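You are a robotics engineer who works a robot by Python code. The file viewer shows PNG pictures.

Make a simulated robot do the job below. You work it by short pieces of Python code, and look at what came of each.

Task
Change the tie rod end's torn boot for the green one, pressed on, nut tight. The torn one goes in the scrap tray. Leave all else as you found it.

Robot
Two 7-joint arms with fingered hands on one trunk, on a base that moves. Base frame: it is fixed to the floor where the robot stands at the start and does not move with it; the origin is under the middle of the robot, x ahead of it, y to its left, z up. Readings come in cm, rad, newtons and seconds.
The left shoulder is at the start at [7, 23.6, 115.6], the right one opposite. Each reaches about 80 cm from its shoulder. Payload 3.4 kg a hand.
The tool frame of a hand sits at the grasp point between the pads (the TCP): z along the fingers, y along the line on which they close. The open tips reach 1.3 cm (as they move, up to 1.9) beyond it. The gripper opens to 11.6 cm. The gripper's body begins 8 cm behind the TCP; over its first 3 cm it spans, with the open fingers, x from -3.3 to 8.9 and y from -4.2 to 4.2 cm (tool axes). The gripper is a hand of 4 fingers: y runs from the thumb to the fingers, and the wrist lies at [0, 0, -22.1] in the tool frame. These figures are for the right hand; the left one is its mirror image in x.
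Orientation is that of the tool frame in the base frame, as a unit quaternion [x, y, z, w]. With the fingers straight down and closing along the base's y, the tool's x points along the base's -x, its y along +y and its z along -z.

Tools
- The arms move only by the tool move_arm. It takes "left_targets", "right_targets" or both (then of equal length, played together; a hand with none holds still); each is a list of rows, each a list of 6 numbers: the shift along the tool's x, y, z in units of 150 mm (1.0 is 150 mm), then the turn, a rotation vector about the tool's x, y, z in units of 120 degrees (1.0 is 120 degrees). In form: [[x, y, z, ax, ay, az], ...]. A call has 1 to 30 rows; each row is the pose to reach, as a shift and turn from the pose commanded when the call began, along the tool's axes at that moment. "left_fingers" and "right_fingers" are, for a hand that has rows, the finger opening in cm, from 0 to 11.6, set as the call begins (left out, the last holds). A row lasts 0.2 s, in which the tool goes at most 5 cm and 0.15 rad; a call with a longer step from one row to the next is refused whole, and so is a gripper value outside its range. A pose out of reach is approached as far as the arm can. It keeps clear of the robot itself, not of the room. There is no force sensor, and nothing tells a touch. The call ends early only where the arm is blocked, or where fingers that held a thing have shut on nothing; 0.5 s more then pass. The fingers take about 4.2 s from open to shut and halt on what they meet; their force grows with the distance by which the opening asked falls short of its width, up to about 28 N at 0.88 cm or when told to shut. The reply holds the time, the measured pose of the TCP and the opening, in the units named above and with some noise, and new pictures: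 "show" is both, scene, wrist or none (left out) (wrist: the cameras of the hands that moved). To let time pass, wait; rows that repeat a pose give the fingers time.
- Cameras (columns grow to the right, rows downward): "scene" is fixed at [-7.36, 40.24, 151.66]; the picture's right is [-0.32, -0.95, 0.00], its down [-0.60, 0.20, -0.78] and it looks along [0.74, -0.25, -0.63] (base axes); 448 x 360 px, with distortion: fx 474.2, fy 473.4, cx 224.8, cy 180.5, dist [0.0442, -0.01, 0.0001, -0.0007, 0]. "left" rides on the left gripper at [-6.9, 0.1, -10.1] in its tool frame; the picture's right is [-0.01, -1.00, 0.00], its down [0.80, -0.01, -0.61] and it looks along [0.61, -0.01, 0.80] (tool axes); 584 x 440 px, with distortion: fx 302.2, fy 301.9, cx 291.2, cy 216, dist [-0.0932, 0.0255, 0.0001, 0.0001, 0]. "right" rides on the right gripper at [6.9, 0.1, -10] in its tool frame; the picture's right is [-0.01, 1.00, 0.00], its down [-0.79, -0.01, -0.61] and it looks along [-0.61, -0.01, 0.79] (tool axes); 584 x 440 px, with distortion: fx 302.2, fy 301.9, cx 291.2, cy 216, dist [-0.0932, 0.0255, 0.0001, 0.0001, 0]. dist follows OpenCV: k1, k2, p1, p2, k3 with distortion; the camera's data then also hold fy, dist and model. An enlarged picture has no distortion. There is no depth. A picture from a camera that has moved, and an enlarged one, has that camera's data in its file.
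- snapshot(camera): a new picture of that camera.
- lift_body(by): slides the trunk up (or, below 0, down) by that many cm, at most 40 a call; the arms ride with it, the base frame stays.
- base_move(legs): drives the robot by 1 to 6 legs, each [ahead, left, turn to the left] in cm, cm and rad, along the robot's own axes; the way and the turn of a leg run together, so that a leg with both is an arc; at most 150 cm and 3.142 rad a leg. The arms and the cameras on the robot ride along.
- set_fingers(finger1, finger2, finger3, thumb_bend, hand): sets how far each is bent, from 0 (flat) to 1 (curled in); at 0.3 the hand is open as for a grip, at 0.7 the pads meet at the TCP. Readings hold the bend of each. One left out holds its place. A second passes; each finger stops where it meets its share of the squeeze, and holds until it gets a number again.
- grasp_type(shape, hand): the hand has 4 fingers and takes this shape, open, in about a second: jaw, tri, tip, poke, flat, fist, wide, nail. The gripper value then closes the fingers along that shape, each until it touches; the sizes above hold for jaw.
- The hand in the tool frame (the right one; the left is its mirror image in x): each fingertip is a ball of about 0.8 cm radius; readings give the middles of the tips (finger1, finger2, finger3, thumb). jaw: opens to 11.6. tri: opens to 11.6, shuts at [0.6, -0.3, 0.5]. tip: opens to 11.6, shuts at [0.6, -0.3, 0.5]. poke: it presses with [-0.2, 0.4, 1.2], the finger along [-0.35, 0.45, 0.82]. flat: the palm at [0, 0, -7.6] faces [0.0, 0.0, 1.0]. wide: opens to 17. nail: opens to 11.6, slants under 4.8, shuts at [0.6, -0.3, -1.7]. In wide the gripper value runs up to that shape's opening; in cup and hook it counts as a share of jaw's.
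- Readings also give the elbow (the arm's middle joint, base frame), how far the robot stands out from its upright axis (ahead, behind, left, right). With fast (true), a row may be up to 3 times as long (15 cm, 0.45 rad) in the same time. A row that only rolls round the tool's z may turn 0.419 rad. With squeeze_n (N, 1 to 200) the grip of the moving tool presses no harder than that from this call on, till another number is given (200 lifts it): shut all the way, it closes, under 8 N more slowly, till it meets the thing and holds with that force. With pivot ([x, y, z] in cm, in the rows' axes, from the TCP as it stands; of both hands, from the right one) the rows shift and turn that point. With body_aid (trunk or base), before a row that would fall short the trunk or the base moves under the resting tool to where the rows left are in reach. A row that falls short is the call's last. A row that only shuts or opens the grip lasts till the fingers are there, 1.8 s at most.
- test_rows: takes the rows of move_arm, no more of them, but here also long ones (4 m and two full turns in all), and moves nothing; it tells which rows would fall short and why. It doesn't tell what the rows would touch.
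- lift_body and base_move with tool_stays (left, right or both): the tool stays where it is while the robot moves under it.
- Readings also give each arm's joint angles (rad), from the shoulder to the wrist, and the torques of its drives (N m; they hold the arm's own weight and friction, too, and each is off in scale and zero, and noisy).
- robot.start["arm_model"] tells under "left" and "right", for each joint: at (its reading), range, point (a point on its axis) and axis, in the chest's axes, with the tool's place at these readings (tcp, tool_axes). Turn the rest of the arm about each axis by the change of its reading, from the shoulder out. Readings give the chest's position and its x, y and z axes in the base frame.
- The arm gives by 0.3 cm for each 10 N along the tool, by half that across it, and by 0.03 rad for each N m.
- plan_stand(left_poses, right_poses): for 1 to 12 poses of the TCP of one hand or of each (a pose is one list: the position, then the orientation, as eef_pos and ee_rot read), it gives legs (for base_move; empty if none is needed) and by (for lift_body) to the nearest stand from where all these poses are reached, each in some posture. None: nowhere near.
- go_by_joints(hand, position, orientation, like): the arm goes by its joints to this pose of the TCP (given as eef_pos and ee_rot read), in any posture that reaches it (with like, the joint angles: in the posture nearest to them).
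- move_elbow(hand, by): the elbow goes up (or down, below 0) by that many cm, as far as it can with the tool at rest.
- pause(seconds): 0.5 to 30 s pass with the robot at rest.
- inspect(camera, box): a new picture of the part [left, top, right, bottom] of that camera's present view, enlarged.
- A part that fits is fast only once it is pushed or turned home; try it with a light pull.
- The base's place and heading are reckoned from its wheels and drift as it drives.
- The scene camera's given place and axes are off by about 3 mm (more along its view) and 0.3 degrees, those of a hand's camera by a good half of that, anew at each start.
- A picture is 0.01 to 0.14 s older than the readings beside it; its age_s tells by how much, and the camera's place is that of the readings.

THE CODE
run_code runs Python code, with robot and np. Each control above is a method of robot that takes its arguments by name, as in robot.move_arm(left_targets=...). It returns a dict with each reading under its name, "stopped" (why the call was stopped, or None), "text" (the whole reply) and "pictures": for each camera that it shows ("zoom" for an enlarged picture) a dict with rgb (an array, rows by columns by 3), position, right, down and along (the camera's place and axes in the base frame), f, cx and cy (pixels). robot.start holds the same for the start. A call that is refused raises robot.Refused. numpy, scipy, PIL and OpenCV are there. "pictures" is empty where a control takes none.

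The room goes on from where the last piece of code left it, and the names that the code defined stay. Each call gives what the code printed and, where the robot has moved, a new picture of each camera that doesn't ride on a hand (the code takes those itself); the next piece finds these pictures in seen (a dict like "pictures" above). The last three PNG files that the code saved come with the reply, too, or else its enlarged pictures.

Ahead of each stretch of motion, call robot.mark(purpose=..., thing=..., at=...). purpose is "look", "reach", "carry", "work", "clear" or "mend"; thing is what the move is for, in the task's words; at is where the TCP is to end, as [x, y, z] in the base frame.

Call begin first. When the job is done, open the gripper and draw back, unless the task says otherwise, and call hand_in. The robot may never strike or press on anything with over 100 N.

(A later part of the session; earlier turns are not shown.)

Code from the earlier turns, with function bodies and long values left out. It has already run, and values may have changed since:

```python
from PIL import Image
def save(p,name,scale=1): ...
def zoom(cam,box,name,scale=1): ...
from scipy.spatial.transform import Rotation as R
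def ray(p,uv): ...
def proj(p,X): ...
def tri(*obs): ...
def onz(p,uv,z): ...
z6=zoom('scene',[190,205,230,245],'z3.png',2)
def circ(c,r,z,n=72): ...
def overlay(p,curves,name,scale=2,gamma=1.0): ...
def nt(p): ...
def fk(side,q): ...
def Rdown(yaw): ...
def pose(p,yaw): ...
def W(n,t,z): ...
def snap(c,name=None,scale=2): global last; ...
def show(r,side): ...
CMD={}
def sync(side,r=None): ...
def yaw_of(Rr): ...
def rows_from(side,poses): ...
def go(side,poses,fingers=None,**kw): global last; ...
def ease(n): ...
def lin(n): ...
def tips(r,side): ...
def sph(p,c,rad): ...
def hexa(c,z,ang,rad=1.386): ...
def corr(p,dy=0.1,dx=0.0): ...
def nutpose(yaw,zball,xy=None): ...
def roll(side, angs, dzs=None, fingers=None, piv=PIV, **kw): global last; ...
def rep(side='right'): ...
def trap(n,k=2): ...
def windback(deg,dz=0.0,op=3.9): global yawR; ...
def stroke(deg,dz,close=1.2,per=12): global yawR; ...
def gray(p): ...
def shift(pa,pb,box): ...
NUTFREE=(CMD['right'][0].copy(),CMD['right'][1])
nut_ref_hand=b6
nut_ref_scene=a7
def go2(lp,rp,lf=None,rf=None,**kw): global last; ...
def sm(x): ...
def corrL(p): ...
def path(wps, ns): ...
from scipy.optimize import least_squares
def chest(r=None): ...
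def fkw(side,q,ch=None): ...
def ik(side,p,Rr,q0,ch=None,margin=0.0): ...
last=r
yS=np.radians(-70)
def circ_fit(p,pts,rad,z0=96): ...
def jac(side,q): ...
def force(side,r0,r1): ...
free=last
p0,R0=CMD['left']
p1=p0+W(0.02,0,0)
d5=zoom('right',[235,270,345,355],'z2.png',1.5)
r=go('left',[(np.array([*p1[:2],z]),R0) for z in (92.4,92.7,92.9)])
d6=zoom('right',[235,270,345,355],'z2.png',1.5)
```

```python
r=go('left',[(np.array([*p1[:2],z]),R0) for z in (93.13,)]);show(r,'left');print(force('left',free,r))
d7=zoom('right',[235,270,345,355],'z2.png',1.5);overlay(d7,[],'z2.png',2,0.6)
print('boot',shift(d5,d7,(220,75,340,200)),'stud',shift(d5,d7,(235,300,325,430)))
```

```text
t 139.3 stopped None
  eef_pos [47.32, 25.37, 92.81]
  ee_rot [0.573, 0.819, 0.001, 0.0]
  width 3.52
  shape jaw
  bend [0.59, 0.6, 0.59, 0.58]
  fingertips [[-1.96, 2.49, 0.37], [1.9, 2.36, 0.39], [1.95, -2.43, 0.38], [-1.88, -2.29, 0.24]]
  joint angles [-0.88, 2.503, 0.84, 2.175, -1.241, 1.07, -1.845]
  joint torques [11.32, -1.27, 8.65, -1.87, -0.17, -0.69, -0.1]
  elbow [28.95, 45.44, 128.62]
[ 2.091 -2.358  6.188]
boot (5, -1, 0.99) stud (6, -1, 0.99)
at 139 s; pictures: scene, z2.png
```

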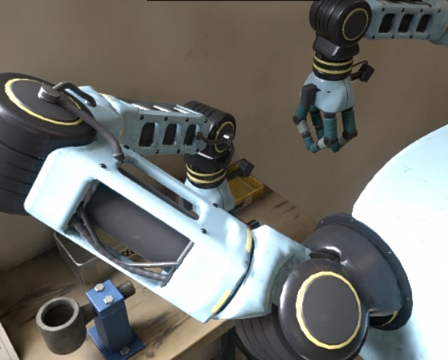

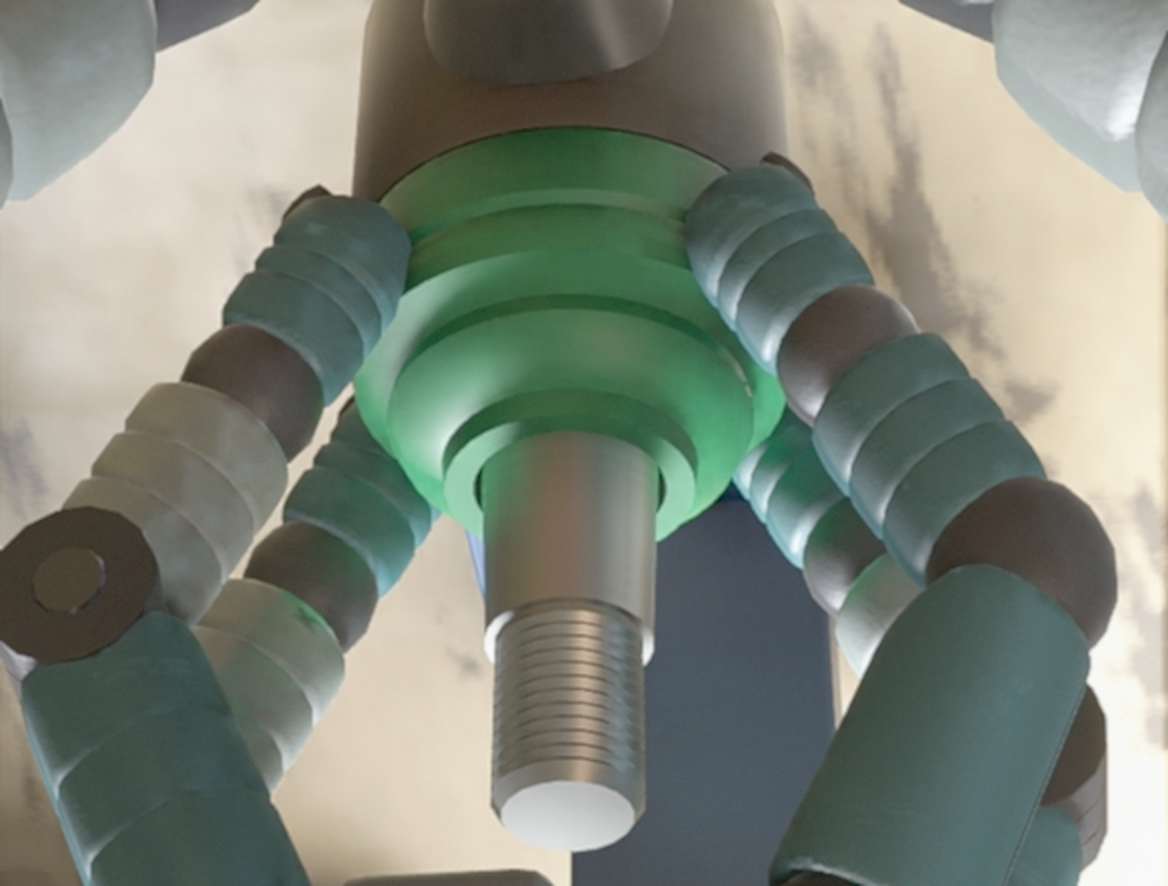

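```python
pl0,Rl0=CMD['left'];pr0,Rr0=CMD['right'];print(pr0,last['right_eef_pos'])
parkL=np.array([35.0,52.5,106.5])
LP=[(pl0,Rl0)]+path([[*pl0,yS],[pl0[0],pl0[1],101.5,yS],[*parkL,np.radians(-30)]],[4,10])
LP+=[LP[-1]]*4
yr0=yaw_of(Rr0)%(2*np.pi)
tgt=NUTFREE[0]+np.array([0,0.05,1.3])
RP=[(pr0,Rr0)]*6
PP=path([[*pr0,0],[tgt[0],tgt[1],101.6,0],[*tgt,0]],[10,3])
ss=np.r_[sm(lin(10)),1,1,1];zs=np.r_[pr0[2]+(101.6-pr0[2])*lin(10)**2,100.8,100.1,tgt[2]]
ys=np.interp(np.arange(1,14),[0,10,13],[yr0,np.radians(175),np.radians(175)])
RP+=[(np.array([*(pr0+(tgt-pr0)*s)[:2],z]),Rdown(y)) for s,z,y in zip(ss,zs,ys)]
print(len(LP),len(RP))
tt=robot.test_rows(left_targets=rows_from('left',LP),right_targets=rows_from('right',RP))['text'];print(tt)
assert tt.startswith('every')
robot.mark(purpose='carry',thing='nut of the tie rod end (the left hand lets go of the green boot)',at=[float(x) for x in tgt])
r=go2(LP,RP,lf=5.8);show(r,'left');rep()
f1=zoom('right',[200,80,380,215],'z1.png',2);overlay(f1,[],'z1.png',2,0.6)
f2=zoom('scene',[190,200,230,240],'z2.png',2)
```

```text
[ 52.72   2.93 103.92] [52.72, 3.0, 103.94]
max step 5.01 0.116 14
max step 4.07 0.0 13
19 19
every row is in reach
left fingertips at the last pose, as now bent (base frame): [[37.8, 53.6, 106.1], [34.4, 55.4, 106.1], [32.1, 51.4, 106.1], [35.4, 49.6, 106.2]]
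right fingertips at the last pose, as now bent (base frame): [[47.3, 23.6, 99.1], [43.6, 25.3, 99.7], [43.7, 26.2, 99.7], [47.6, 27.0, 99.3]]
t 145.4 stopped None
  eef_pos [35.42, 52.46, 106.27]
  ee_rot [0.258, 0.966, 0.002, -0.001]
  width 5.82
  shape jaw
  bend [0.5, 0.5, 0.5, 0.5]
  fingertips [[-1.84, 3.71, 0.31], [1.94, 3.76, 0.45], [1.87, -3.69, 0.37], [-1.9, -3.67, 0.52]]
  joint angles [-0.836, 1.491, 1.306, 2.023, -1.414, 2.014, -1.981]
  joint torques [4.79, 5.51, 7.03, 0.23, 0.07, -0.04, -0.07]
  elbow [7.89, 52.12, 115.57]
t 145.4 stopped None
  eef_pos [45.58, 25.42, 99.74]
  ee_rot [0.999, -0.047, 0.001, 0.003]
  width 1.86
  shape tri
  bend [0.64, 0.73, 0.73, 0.63]
  fingertips [[1.87, 1.75, 0.37], [-1.87, 0.4, -0.06], [-1.83, -0.52, -0.13], [1.79, -1.68, 0.36]]
  joint angles [1.67, -0.169, -1.461, 1.405, 1.649, -1.681, -2.735]
  joint torques [8.7, 1.86, 7.34, -0.03, 0.04, 0.02, 0.02]
  elbow [52.01, -4.15, 118.45]
  yaw meas/cmd -185.4 -185.0 cmd [45.457 25.546 99.58 ] pinch [47.472 25.239 99.244]
at 145 s; pictures: scene, z1.png, z2.png
```

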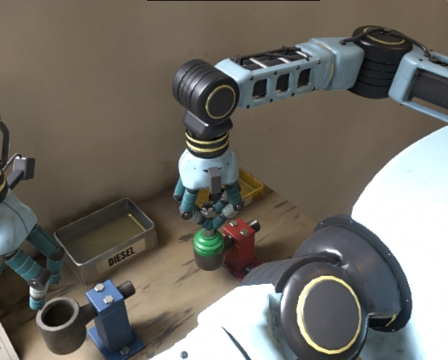

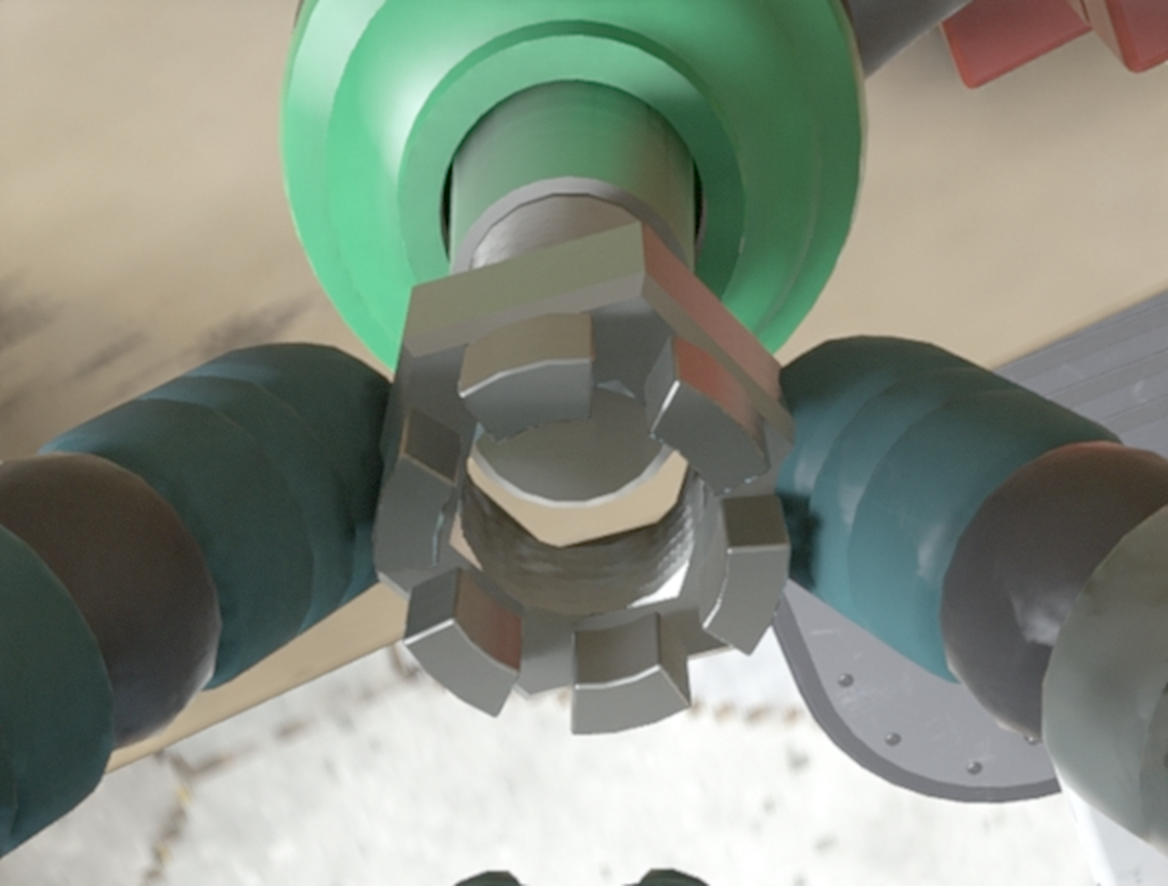

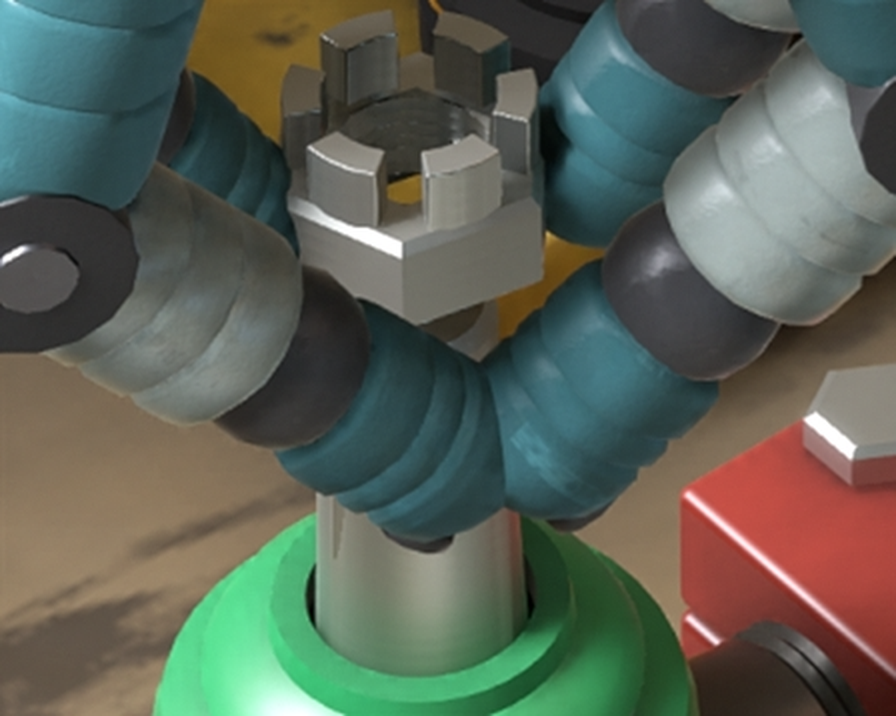

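```python
Xn=onz(nut_ref_scene,(404/2,286/2),97.25+1.28)
Xh=onz(nut_ref_hand,(291.5,65),94.05)
def res(d):
    a=proj(f2,Xn+d)[0]-np.array([404,258])/2
    q=dict(nut_ref_hand);q['position']=np.array(q['position'])+d
    b=proj(q,Xh)[0]-np.array([573,80])/2
    return np.r_[a,b]
s=least_squares(res,[0,0,1.3]);print(s.x,s.fun)
print(shift(nut_ref_hand,f1,(200,110,395,370)),shift(nut_ref_scene,f2,(142,20,268,160)))
overlay(nut_ref_hand,[],'z1.png',2,0.6)
```

```text
[ 0.013 -0.06   1.415] [ 1.467 -0.108  1.284  0.175]
(-2, -1, 0.89) (0, -14, 0.84)
at 145 s; pictures: z1.png
```

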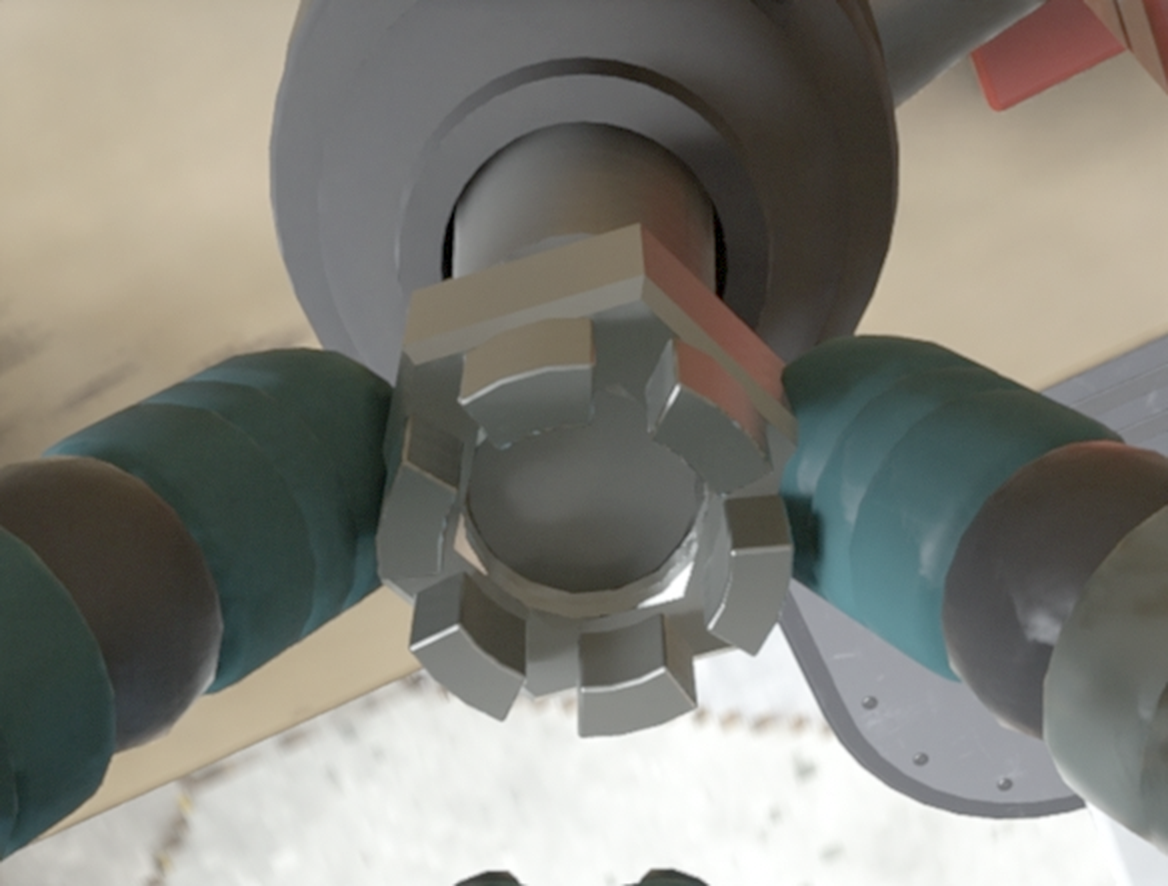

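```python
p0,R0=CMD['right']
robot.mark(purpose='carry',thing='nut of the tie rod end',at=[float(x) for x in p0+[0,0.03,-1.95]])
r=go('right',[(p0+[0,0.03,-dz],R0) for dz in (0.35,0.7,1.0,1.3)]);rep();freeR=last
f1=zoom('right',[200,80,380,215],'z1.png',2);overlay(f1,[],'z1.png',1.5,0.6)
f2=zoom('scene',[190,205,230,245],'z2.png',2)
print(shift(nut_ref_hand,f1,(200,110,395,370)),shift(nut_ref_scene,f2,(142,20,268,160)))
```

```text
t 146.6 stopped None
  eef_pos [45.5, 25.48, 98.33]
  ee_rot [0.999, -0.047, 0.002, 0.003]
  width 1.86
  shape tri
  bend [0.64, 0.73, 0.73, 0.63]
  fingertips [[1.87, 1.75, 0.37], [-1.87, 0.4, -0.06], [-1.83, -0.52, -0.13], [1.91, -1.72, 0.36]]
  joint angles [1.648, -0.173, -1.48, 1.408, 1.63, -1.662, -2.731]
  joint torques [8.16, 1.67, 7.08, 0.14, -0.05, 0.12, 0.0]
  elbow [51.95, -4.44, 117.68]
  yaw meas/cmd -185.4 -185.0 cmd [45.457 25.576 98.28 ] pinch [47.393 25.299 97.838]
(-3, -1, 0.95) (-3, -2, 0.91)
at 147 s; pictures: scene, z1.png, z2.png
```

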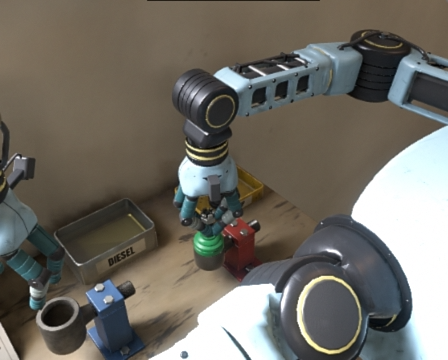

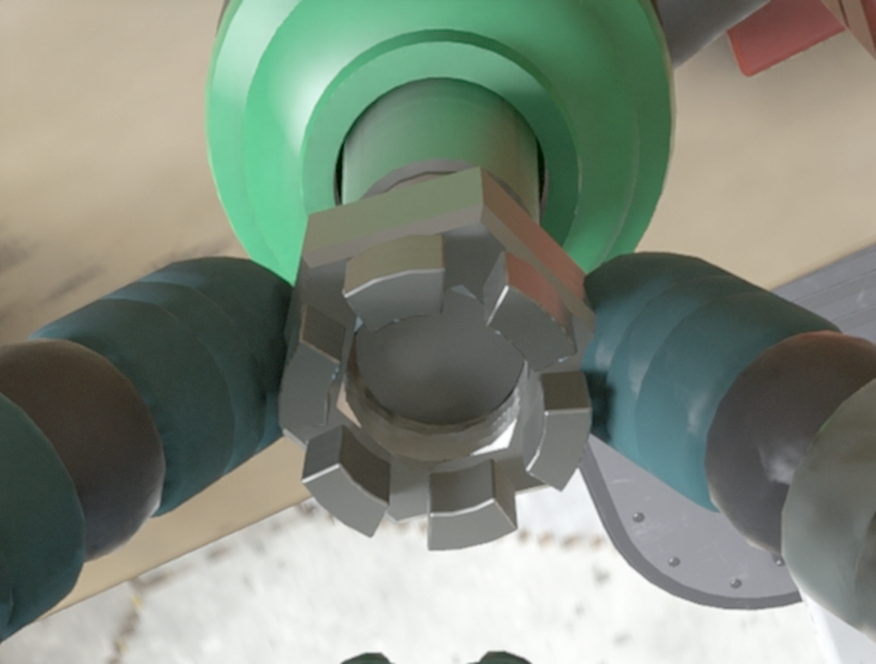

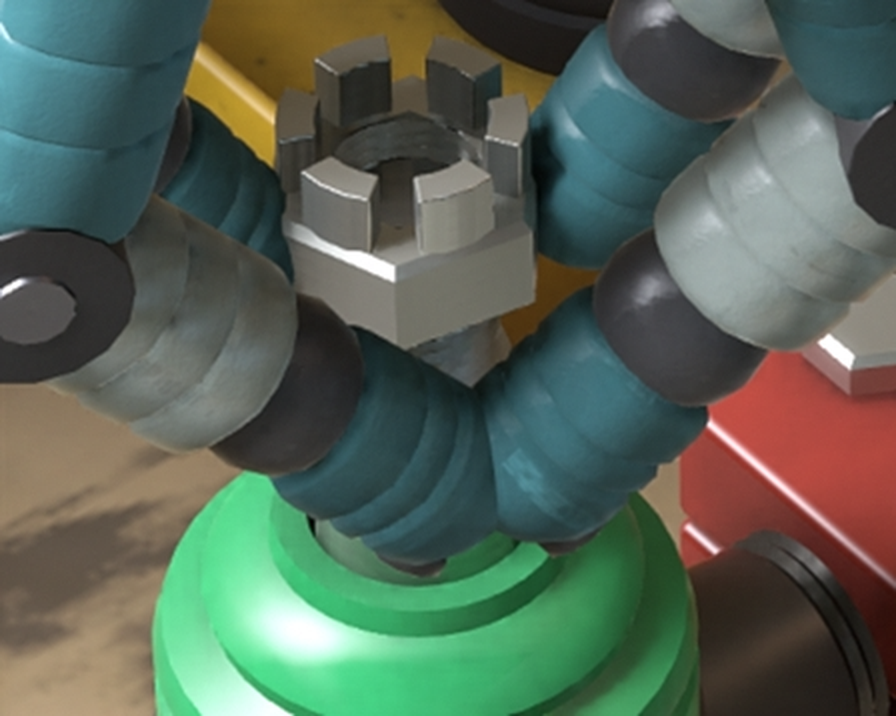

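```python
p0,R0=CMD['right']
r=go('right',[(p0+[-0.02,-0.03,-dz],R0) for dz in (0.25,0.5,0.7)]);print(force('right',freeR,r),r['right_eef_pos'])
f3=zoom('scene',[190,205,230,245],'z3.png',1)
s=shift(nut_ref_scene,f3,(142,20,268,160));print(s,'rise',1.28-s[1]/42.5)
assert 0.55<1.28-s[1]/42.5<0.9
robot.mark(purpose='work',thing='nut of the tie rod end',at=[float(x) for x in nutpose(np.radians(-130),96.95)[0]])
r=stroke(-305,-0.15,close=None,per=11);rep();print(force('right',freeR,r))
f1=zoom('right',[200,80,380,215],'z1.png',2);overlay(f1,[],'z1.png',1.5,0.7)
f2=zoom('scene',[190,205,230,245],'z2.png',2)
```

```text
[-1.207  1.523 -3.796] [45.51, 25.39, 97.74]
(0, 23, 0.9) rise 0.7388235294117648
t 153.9 stopped None
  eef_pos [46.04, 23.85, 97.87]
  ee_rot [0.907, 0.422, 0.001, -0.003]
  width 1.86
  shape tri
  bend [0.64, 0.73, 0.73, 0.63]
  fingertips [[1.87, 1.75, 0.37], [-1.87, 0.4, -0.06], [-1.83, -0.52, -0.13], [1.77, -1.85, 0.36]]
  joint angles [1.763, -0.096, -1.607, 1.492, 1.765, -1.524, 2.581]
  joint torques [8.06, 0.7, 6.19, -0.95, -0.15, 0.71, 0.04]
  elbow [52.66, -6.22, 120.37]
  yaw meas/cmd -130.1 -130.0 cmd [46.109 23.925 97.43 ] pinch [47.263 25.307 97.378]
[ 0.351  2.905 -3.202]
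at 154 s; pictures: scene, z3.png, z1.png, z2.png
```

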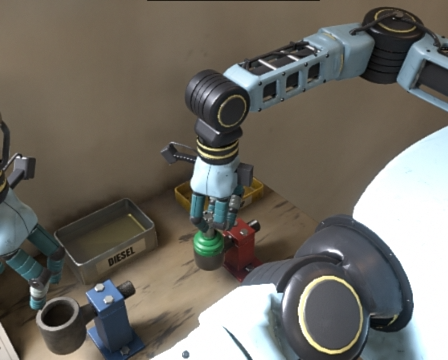

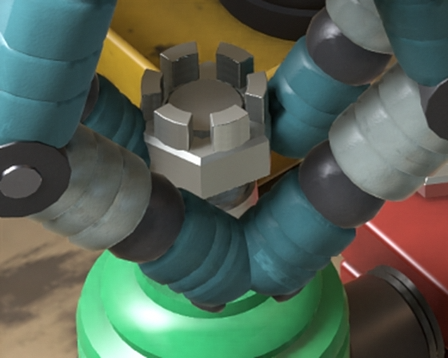

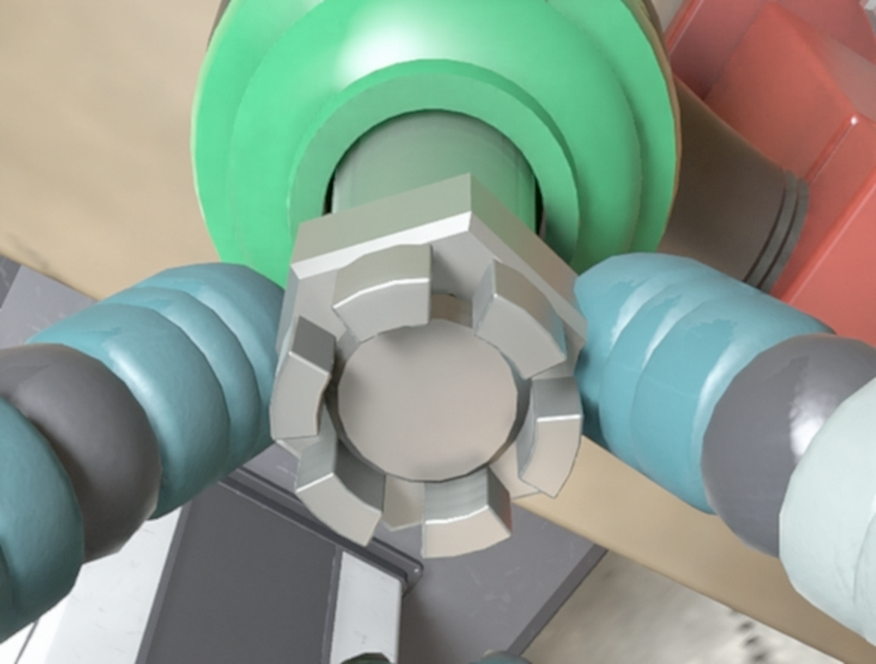

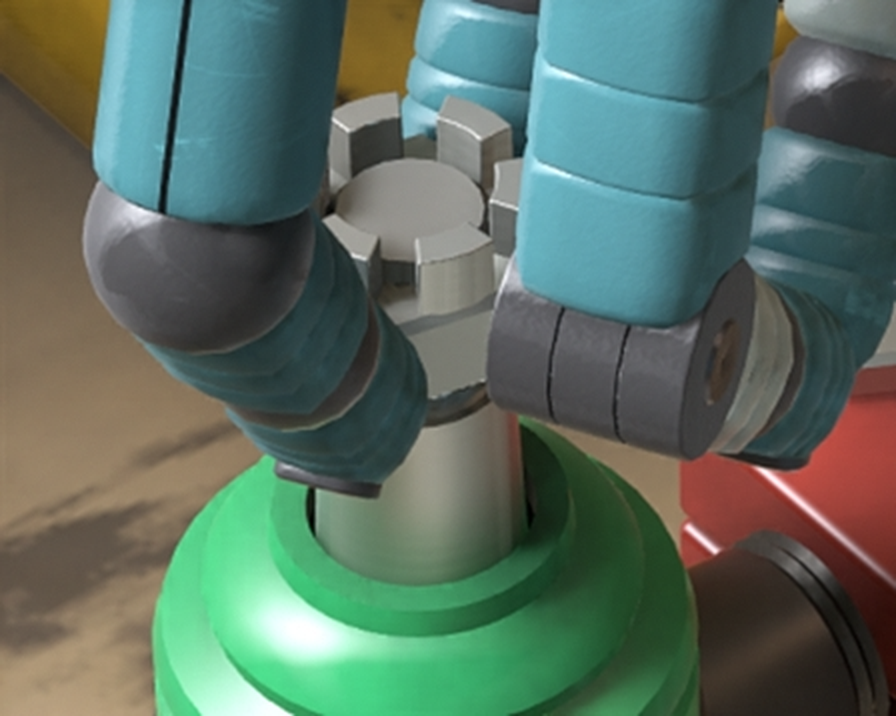

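```python
prev=f2;top=45;rise=0.62
for k,deg in enumerate([308,314,314,314]):
    robot.mark(purpose='work',thing='nut of the tie rod end',at=[float(x) for x in CMD['right'][0]+[0,0,-0.13]])
    r=windback(deg,0.2 if k==0 else 0)
    if r['stopped']:break
    print('q7',r['right_joint angles'][6],r['right_eef_pos'])
    r=stroke(-314,-0.13,close=0.6)
    f2=zoom('scene',[190,205,230,245],'z2.png',2)
    s=shift(prev,f2,(168,top,235,top+32));prev=f2;top+=s[1];rise-=s[1]/42.5
    print(k,s,round(rise,2),r['right_eef_pos'],CMD['right'][0],r['right_joint torques'],r['right_joint angles'][6])
    if r['stopped'] or not(3<=s[1]<=8) or abs(r['right_joint torques'][6])>0.2: break
rep()
f1=zoom('right',[200,80,380,215],'z1.png',1.5)
```

```text
q7 -2.782 [45.44, 25.5, 97.57]
0 (13, 1, 0.72) 0.6 [45.98, 23.89, 97.33] [45.963 24.06  97.5  ] [9.66, 2.91, 8.19, -2.24, -1.0, 0.92, 0.08] 2.688
t 166.5 stopped None
  eef_pos [45.98, 23.89, 97.33]
  ee_rot [0.928, 0.373, -0.002, 0.004]
  width 1.83
  shape tri
  bend [0.64, 0.73, 0.73, 0.63]
  fingertips [[1.89, 1.67, 0.43], [-1.94, 0.53, -0.01], [-1.99, -0.54, 0.02], [1.9, -1.71, 0.38]]
  joint angles [1.754, -0.112, -1.609, 1.475, 1.759, -1.536, 2.688]
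  joint torques [9.66, 2.91, 8.19, -2.24, -1.0, 0.92, 0.08]
  elbow [52.85, -5.82, 120.23]
  yaw meas/cmd -136.2 -136.0 cmd [45.963 24.06  97.5  ] pinch [47.351 25.2   96.817]
at 167 s; pictures: scene, z2.png, z1.png
```

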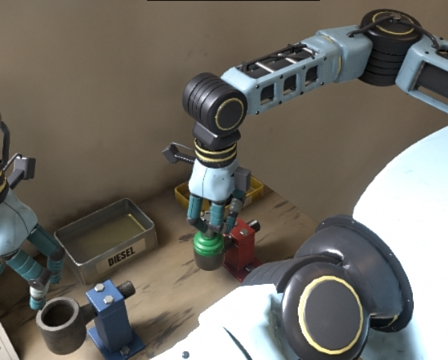

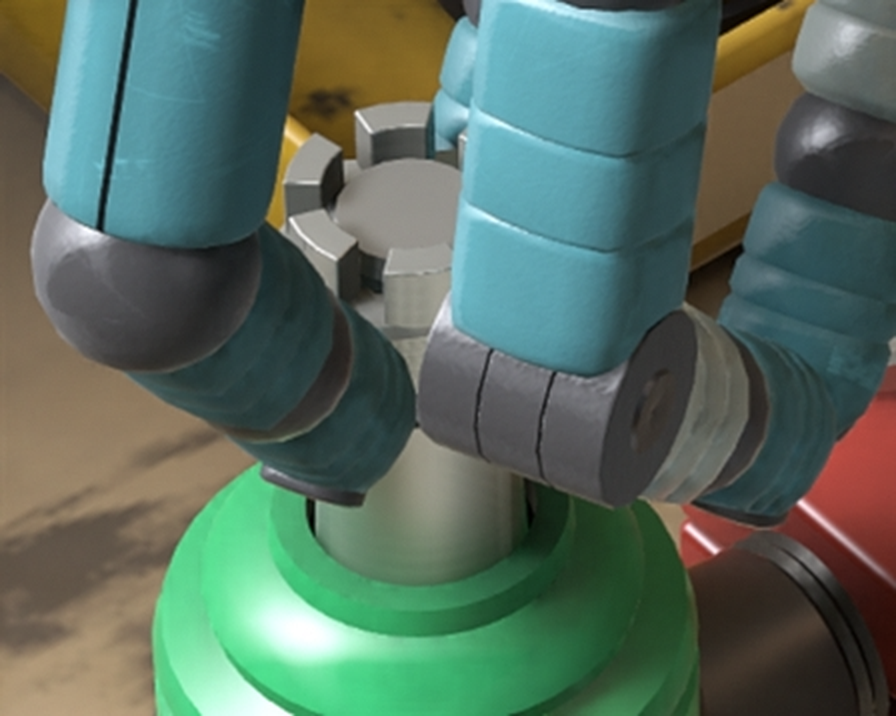

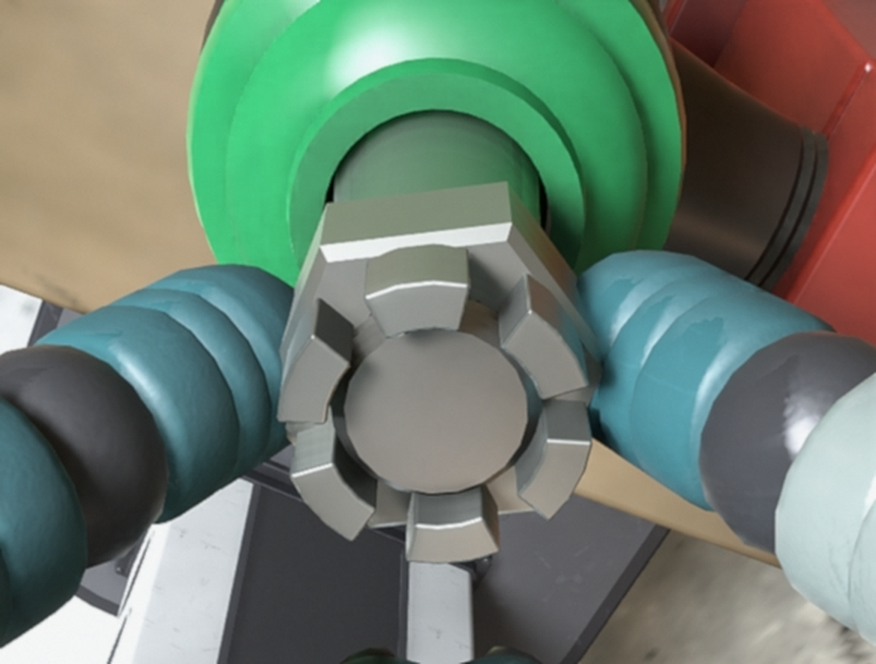

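```python
ims=[]
for k in range(3):
    robot.mark(purpose='work',thing='nut of the tie rod end',at=[float(x) for x in CMD['right'][0]+[0,0,-0.13]])
    r=windback(314,0.1 if k==0 else 0)
    if r['stopped']:break
    r=stroke(-314,-0.13,close=0.6)
    f2=zoom('scene',[190,205,230,245],'z2.png',2);ims.append(np.asarray(f2['rgb'])[:,100:320])
    print(k,r['right_eef_pos'],CMD['right'][0],r['right_joint torques'],r['right_joint angles'][6])
    if r['stopped'] or abs(r['right_joint torques'][6])>0.22: break
rep()
Image.fromarray(np.hstack(ims+[np.asarray(z6['rgb'])[:,100:320]]).astype(np.uint8)).save('z3.png')
f1=zoom('right',[200,80,380,215],'z1.png',1.5)
```

```text
0 [45.95, 24.05, 97.37] [45.963 24.06  97.47 ] [9.05, 2.47, 7.58, -1.41, -0.41, 0.21, 0.08] 2.688
1 [45.9, 24.04, 97.25] [45.963 24.06  97.34 ] [9.89, 3.1, 9.31, -1.25, -0.09, -0.36, 0.07] 2.688
2 [46.23, 24.01, 97.09] [45.963 24.06  97.21 ] [9.43, 2.68, 8.57, -0.9, -0.05, -0.5, 0.12] 2.69
t 206.6 stopped None
  eef_pos [46.23, 24.01, 97.09]
  ee_rot [0.927, 0.376, -0.002, 0.001]
  width 2.02
  shape tri
  bend [0.64, 0.73, 0.73, 0.62]
  fingertips [[1.87, 1.62, 0.46], [-1.89, 0.58, -0.1], [-1.92, -0.5, -0.16], [1.7, -1.7, 0.4]]
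  joint angles [1.74, -0.105, -1.602, 1.489, 1.744, -1.536, 2.69]
  joint torques [9.43, 2.68, 8.57, -0.9, -0.05, -0.5, 0.12]
  elbow [52.39, -6.14, 119.84]
  yaw meas/cmd -135.8 -136.0 cmd [45.963 24.06  97.21 ] pinch [47.592 25.332 96.582]
at 207 s; pictures: scene, z2.png, z3.png, z1.png
```

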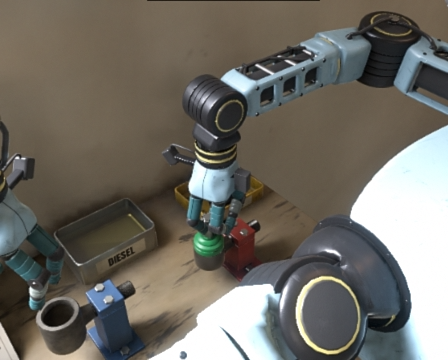

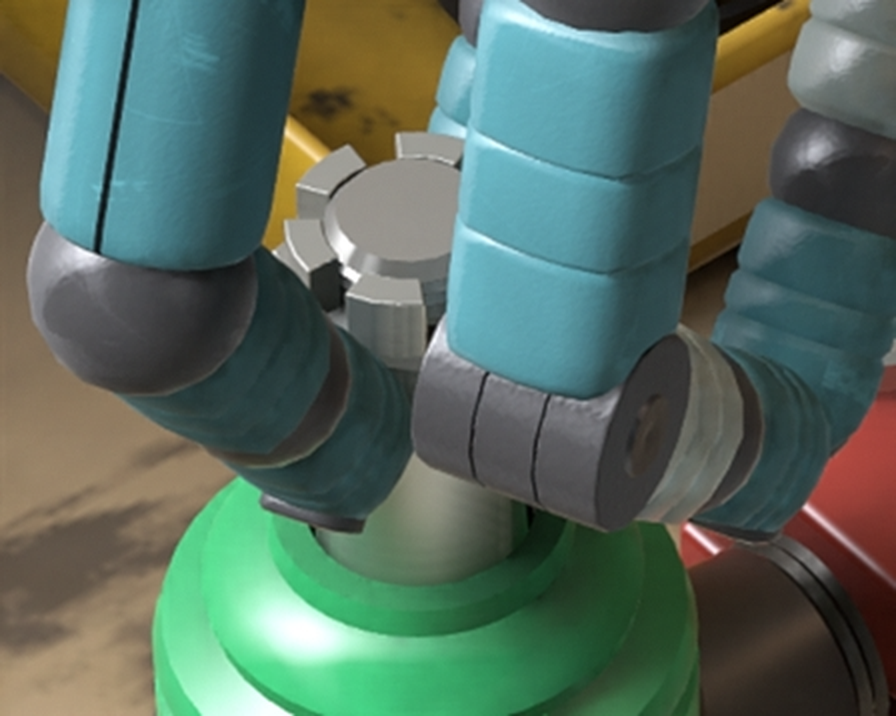

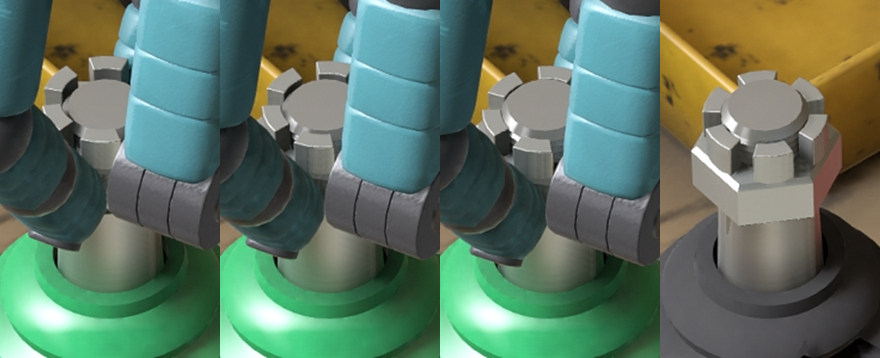

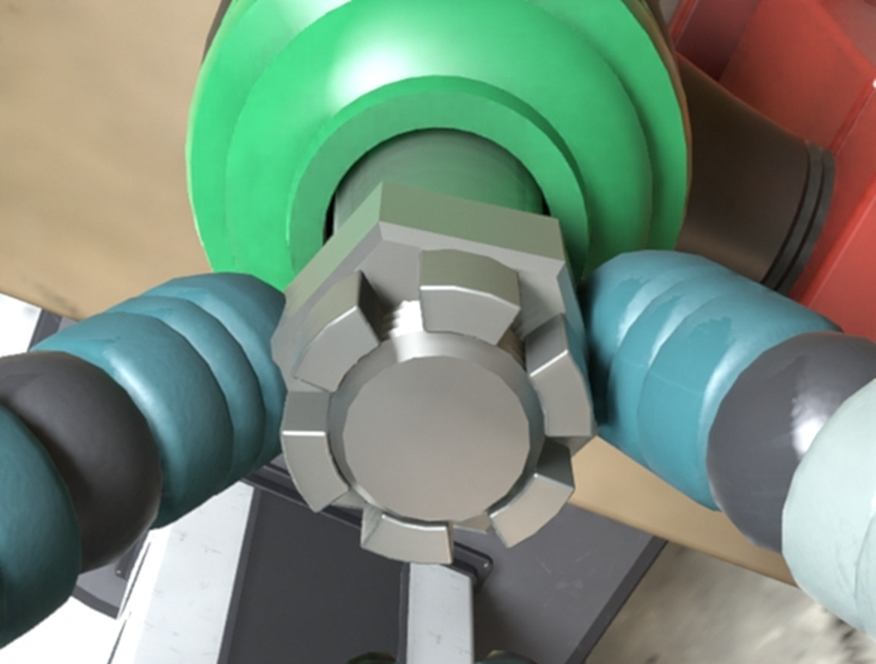

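```python
robot.mark(purpose='work',thing='nut of the tie rod end',at=[float(x) for x in nutpose(np.radians(-50),96.6)[0]])
r=windback(314,0.03)
f3=zoom('scene',[190,205,230,245],'z3.png',1)
r=stroke(-225,-0.1,close=0.0,per=10);rep()
f2=zoom('scene',[190,205,230,245],'z2.png',2)
f1=zoom('right',[200,80,380,215],'z1.png',1.5)
```

```text
t 219.6 stopped None
  eef_pos [48.58, 23.89, 97.09]
  ee_rot [0.4, 0.917, -0.001, 0.003]
  width 1.57
  shape tri
  bend [0.64, 0.72, 0.72, 0.62]
  fingertips [[1.93, 1.78, 0.37], [-1.85, 0.47, 0.42], [-1.94, -0.43, 0.34], [1.9, -1.74, 0.3]]
  joint angles [1.679, -0.084, -1.555, 1.433, 1.67, -1.595, 1.07]
  joint torques [9.71, 2.03, 7.93, -1.69, -0.63, 0.49, 0.15]
  elbow [53.01, -6.52, 118.57]
  yaw meas/cmd -47.1 -47.0 cmd [48.626 23.99  97.14 ] pinch [47.29  25.28  96.578]
at 220 s; pictures: scene, z3.png, z2.png, z1.png
```

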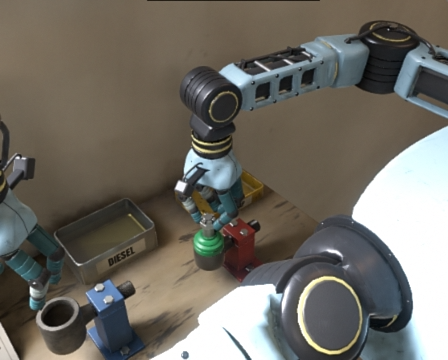

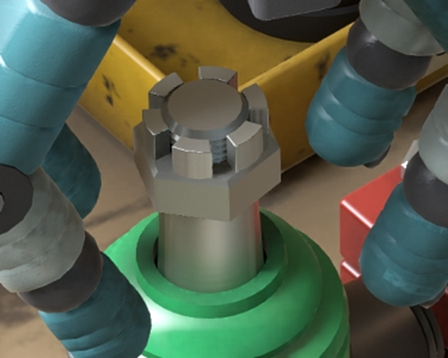

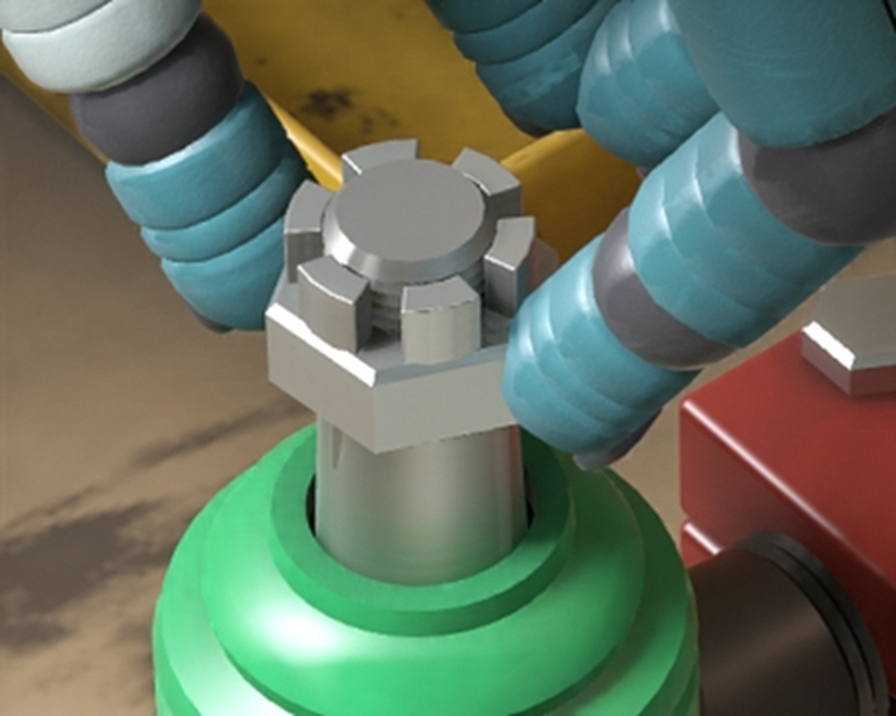

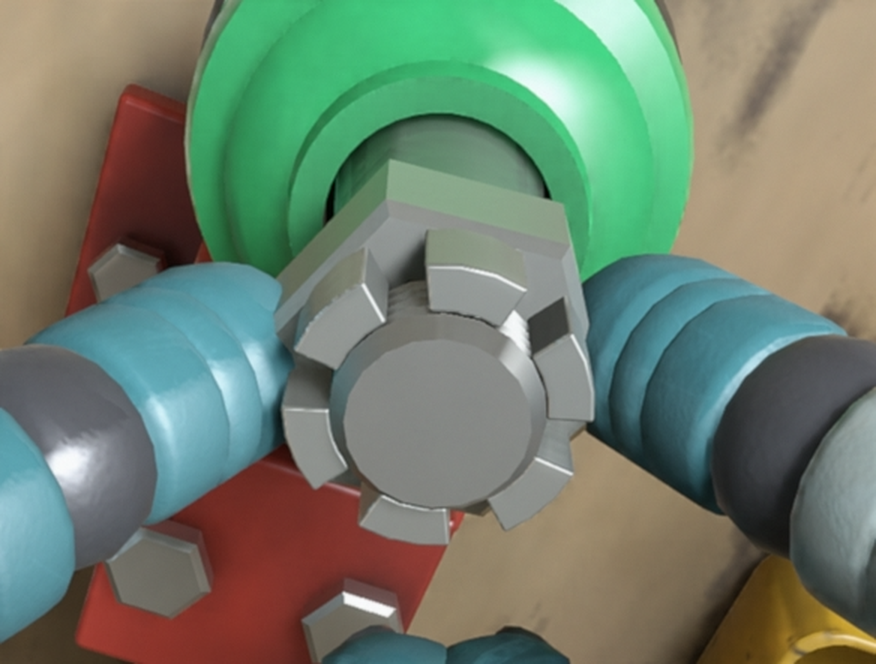

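```python
robot.mark(purpose='work',thing='nut of the tie rod end',at=[float(x) for x in nutpose(np.radians(-82),96.6)[0]])
r=stroke(-35,0,close=None,per=7);rep()
f4=zoom('scene',[190,205,230,245],'z2.png',2)
f5=zoom('right',[200,80,380,215],'z1.png',1.5)
```

```text
t 221.4 stopped None
  eef_pos [47.58, 23.42, 97.09]
  ee_rot [0.655, 0.756, -0.001, 0.004]
  width 1.56
  shape tri
  bend [0.64, 0.72, 0.72, 0.62]
  fingertips [[1.93, 1.78, 0.37], [-1.85, 0.47, 0.42], [-1.94, -0.43, 0.34], [1.9, -1.74, 0.3]]
  joint angles [1.696, -0.075, -1.569, 1.478, 1.691, -1.58, 1.714]
  joint torques [9.85, 3.11, 7.58, -1.92, -0.68, -0.05, 0.23]
  elbow [53.33, -6.43, 118.5]
  yaw meas/cmd -81.8 -82.0 cmd [47.594 23.498 97.14 ] pinch [47.312 25.297 96.576]
at 221 s; pictures: scene, z2.png, z1.png
```

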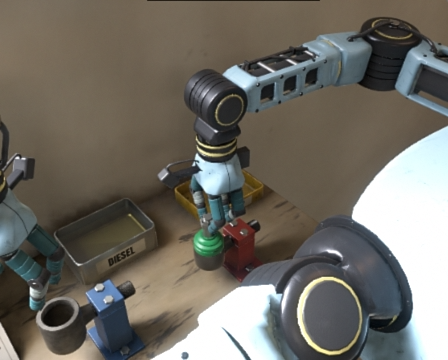

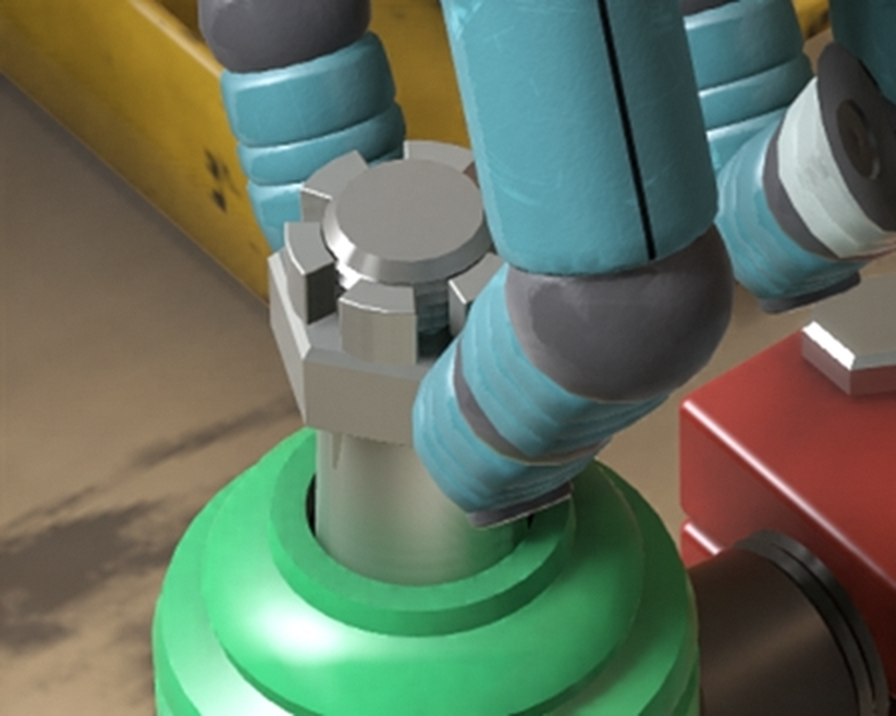

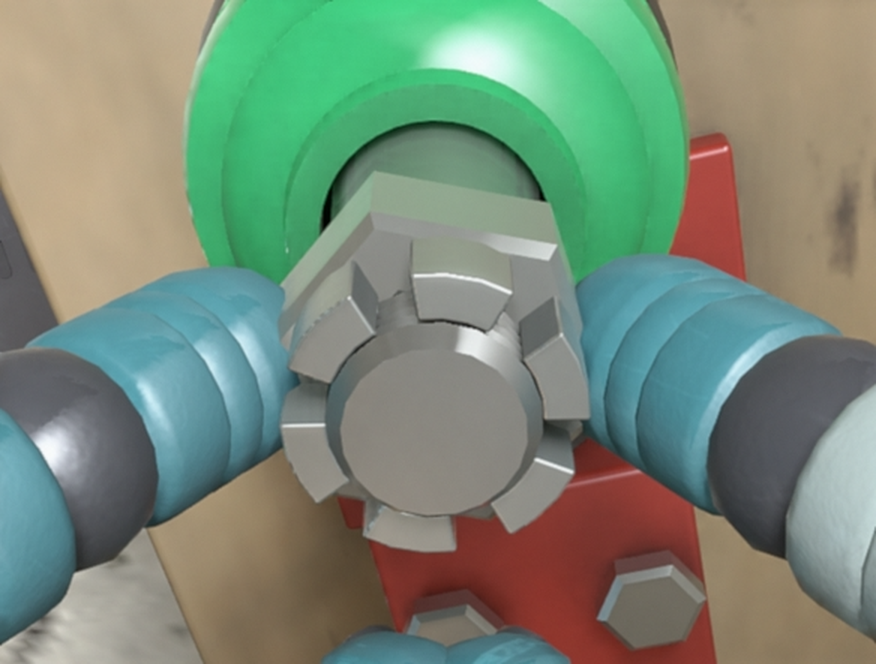

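```python
robot.mark(purpose='work',thing='nut of the tie rod end',at=[float(x) for x in nutpose(np.radians(-112),96.6)[0]])
r=stroke(-30,0,close=None,per=7);rep()
f6=zoom('scene',[190,205,230,245],'z2.png',2)
f7=zoom('right',[200,80,380,215],'z1.png',1.5)
```

```text
t 223.1 stopped None
  eef_pos [46.69, 23.55, 96.99]
  ee_rot [0.827, 0.562, 0.0, 0.003]
  width 1.49
  shape tri
  bend [0.65, 0.72, 0.72, 0.62]
  fingertips [[1.93, 1.78, 0.37], [-1.85, 0.47, 0.42], [-1.94, -0.43, 0.34], [1.9, -1.74, 0.3]]
  joint angles [1.716, -0.086, -1.585, 1.497, 1.714, -1.56, 2.26]
  joint torques [8.72, 2.23, 7.39, -1.23, -0.1, -0.25, 0.33]
  elbow [53.07, -6.07, 119.43]
  yaw meas/cmd -111.6 -112.0 cmd [46.618 23.618 97.14 ] pinch [47.391 25.314 96.484]
at 223 s; pictures: scene, z2.png, z1.png
```

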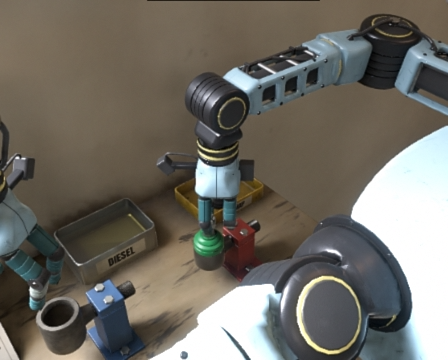

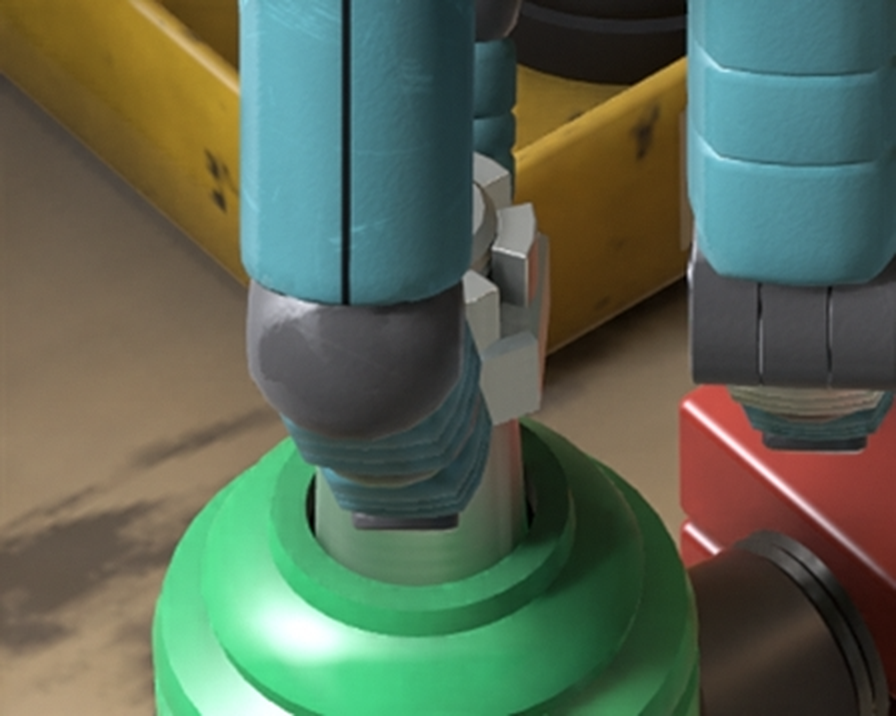

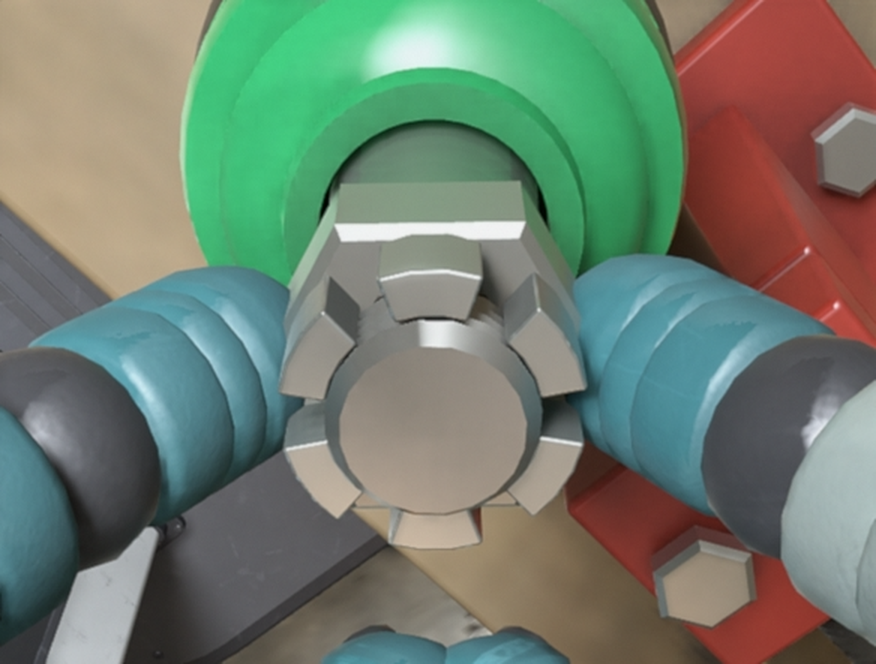

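```python
robot.mark(purpose='work',thing='nut of the tie rod end',at=[float(x) for x in nutpose(np.radians(-138),96.6)[0]])
r=stroke(-26,0,close=None,per=7);rep()
f8=zoom('scene',[190,205,230,245],'z2.png',2)
f9=zoom('right',[200,80,380,215],'z1.png',1.5)
```

```text
t 224.8 stopped None
  eef_pos [45.93, 23.95, 97.08]
  ee_rot [0.931, 0.366, 0.0, 0.003]
  width 1.5
  shape tri
  bend [0.64, 0.72, 0.72, 0.62]
  fingertips [[1.94, 1.83, 0.4], [-1.85, 0.47, 0.42], [-1.94, -0.43, 0.34], [1.7, -1.85, 0.28]]
  joint angles [1.735, -0.112, -1.599, 1.484, 1.737, -1.545, 2.714]
  joint torques [8.78, 1.01, 8.03, -1.53, -0.03, 1.06, 0.5]
  elbow [52.48, -5.65, 119.64]
  yaw meas/cmd -137.1 -138.0 cmd [45.918 24.109 97.14 ] pinch [47.322 25.241 96.576]
at 225 s; pictures: scene, z2.png, z1.png
```

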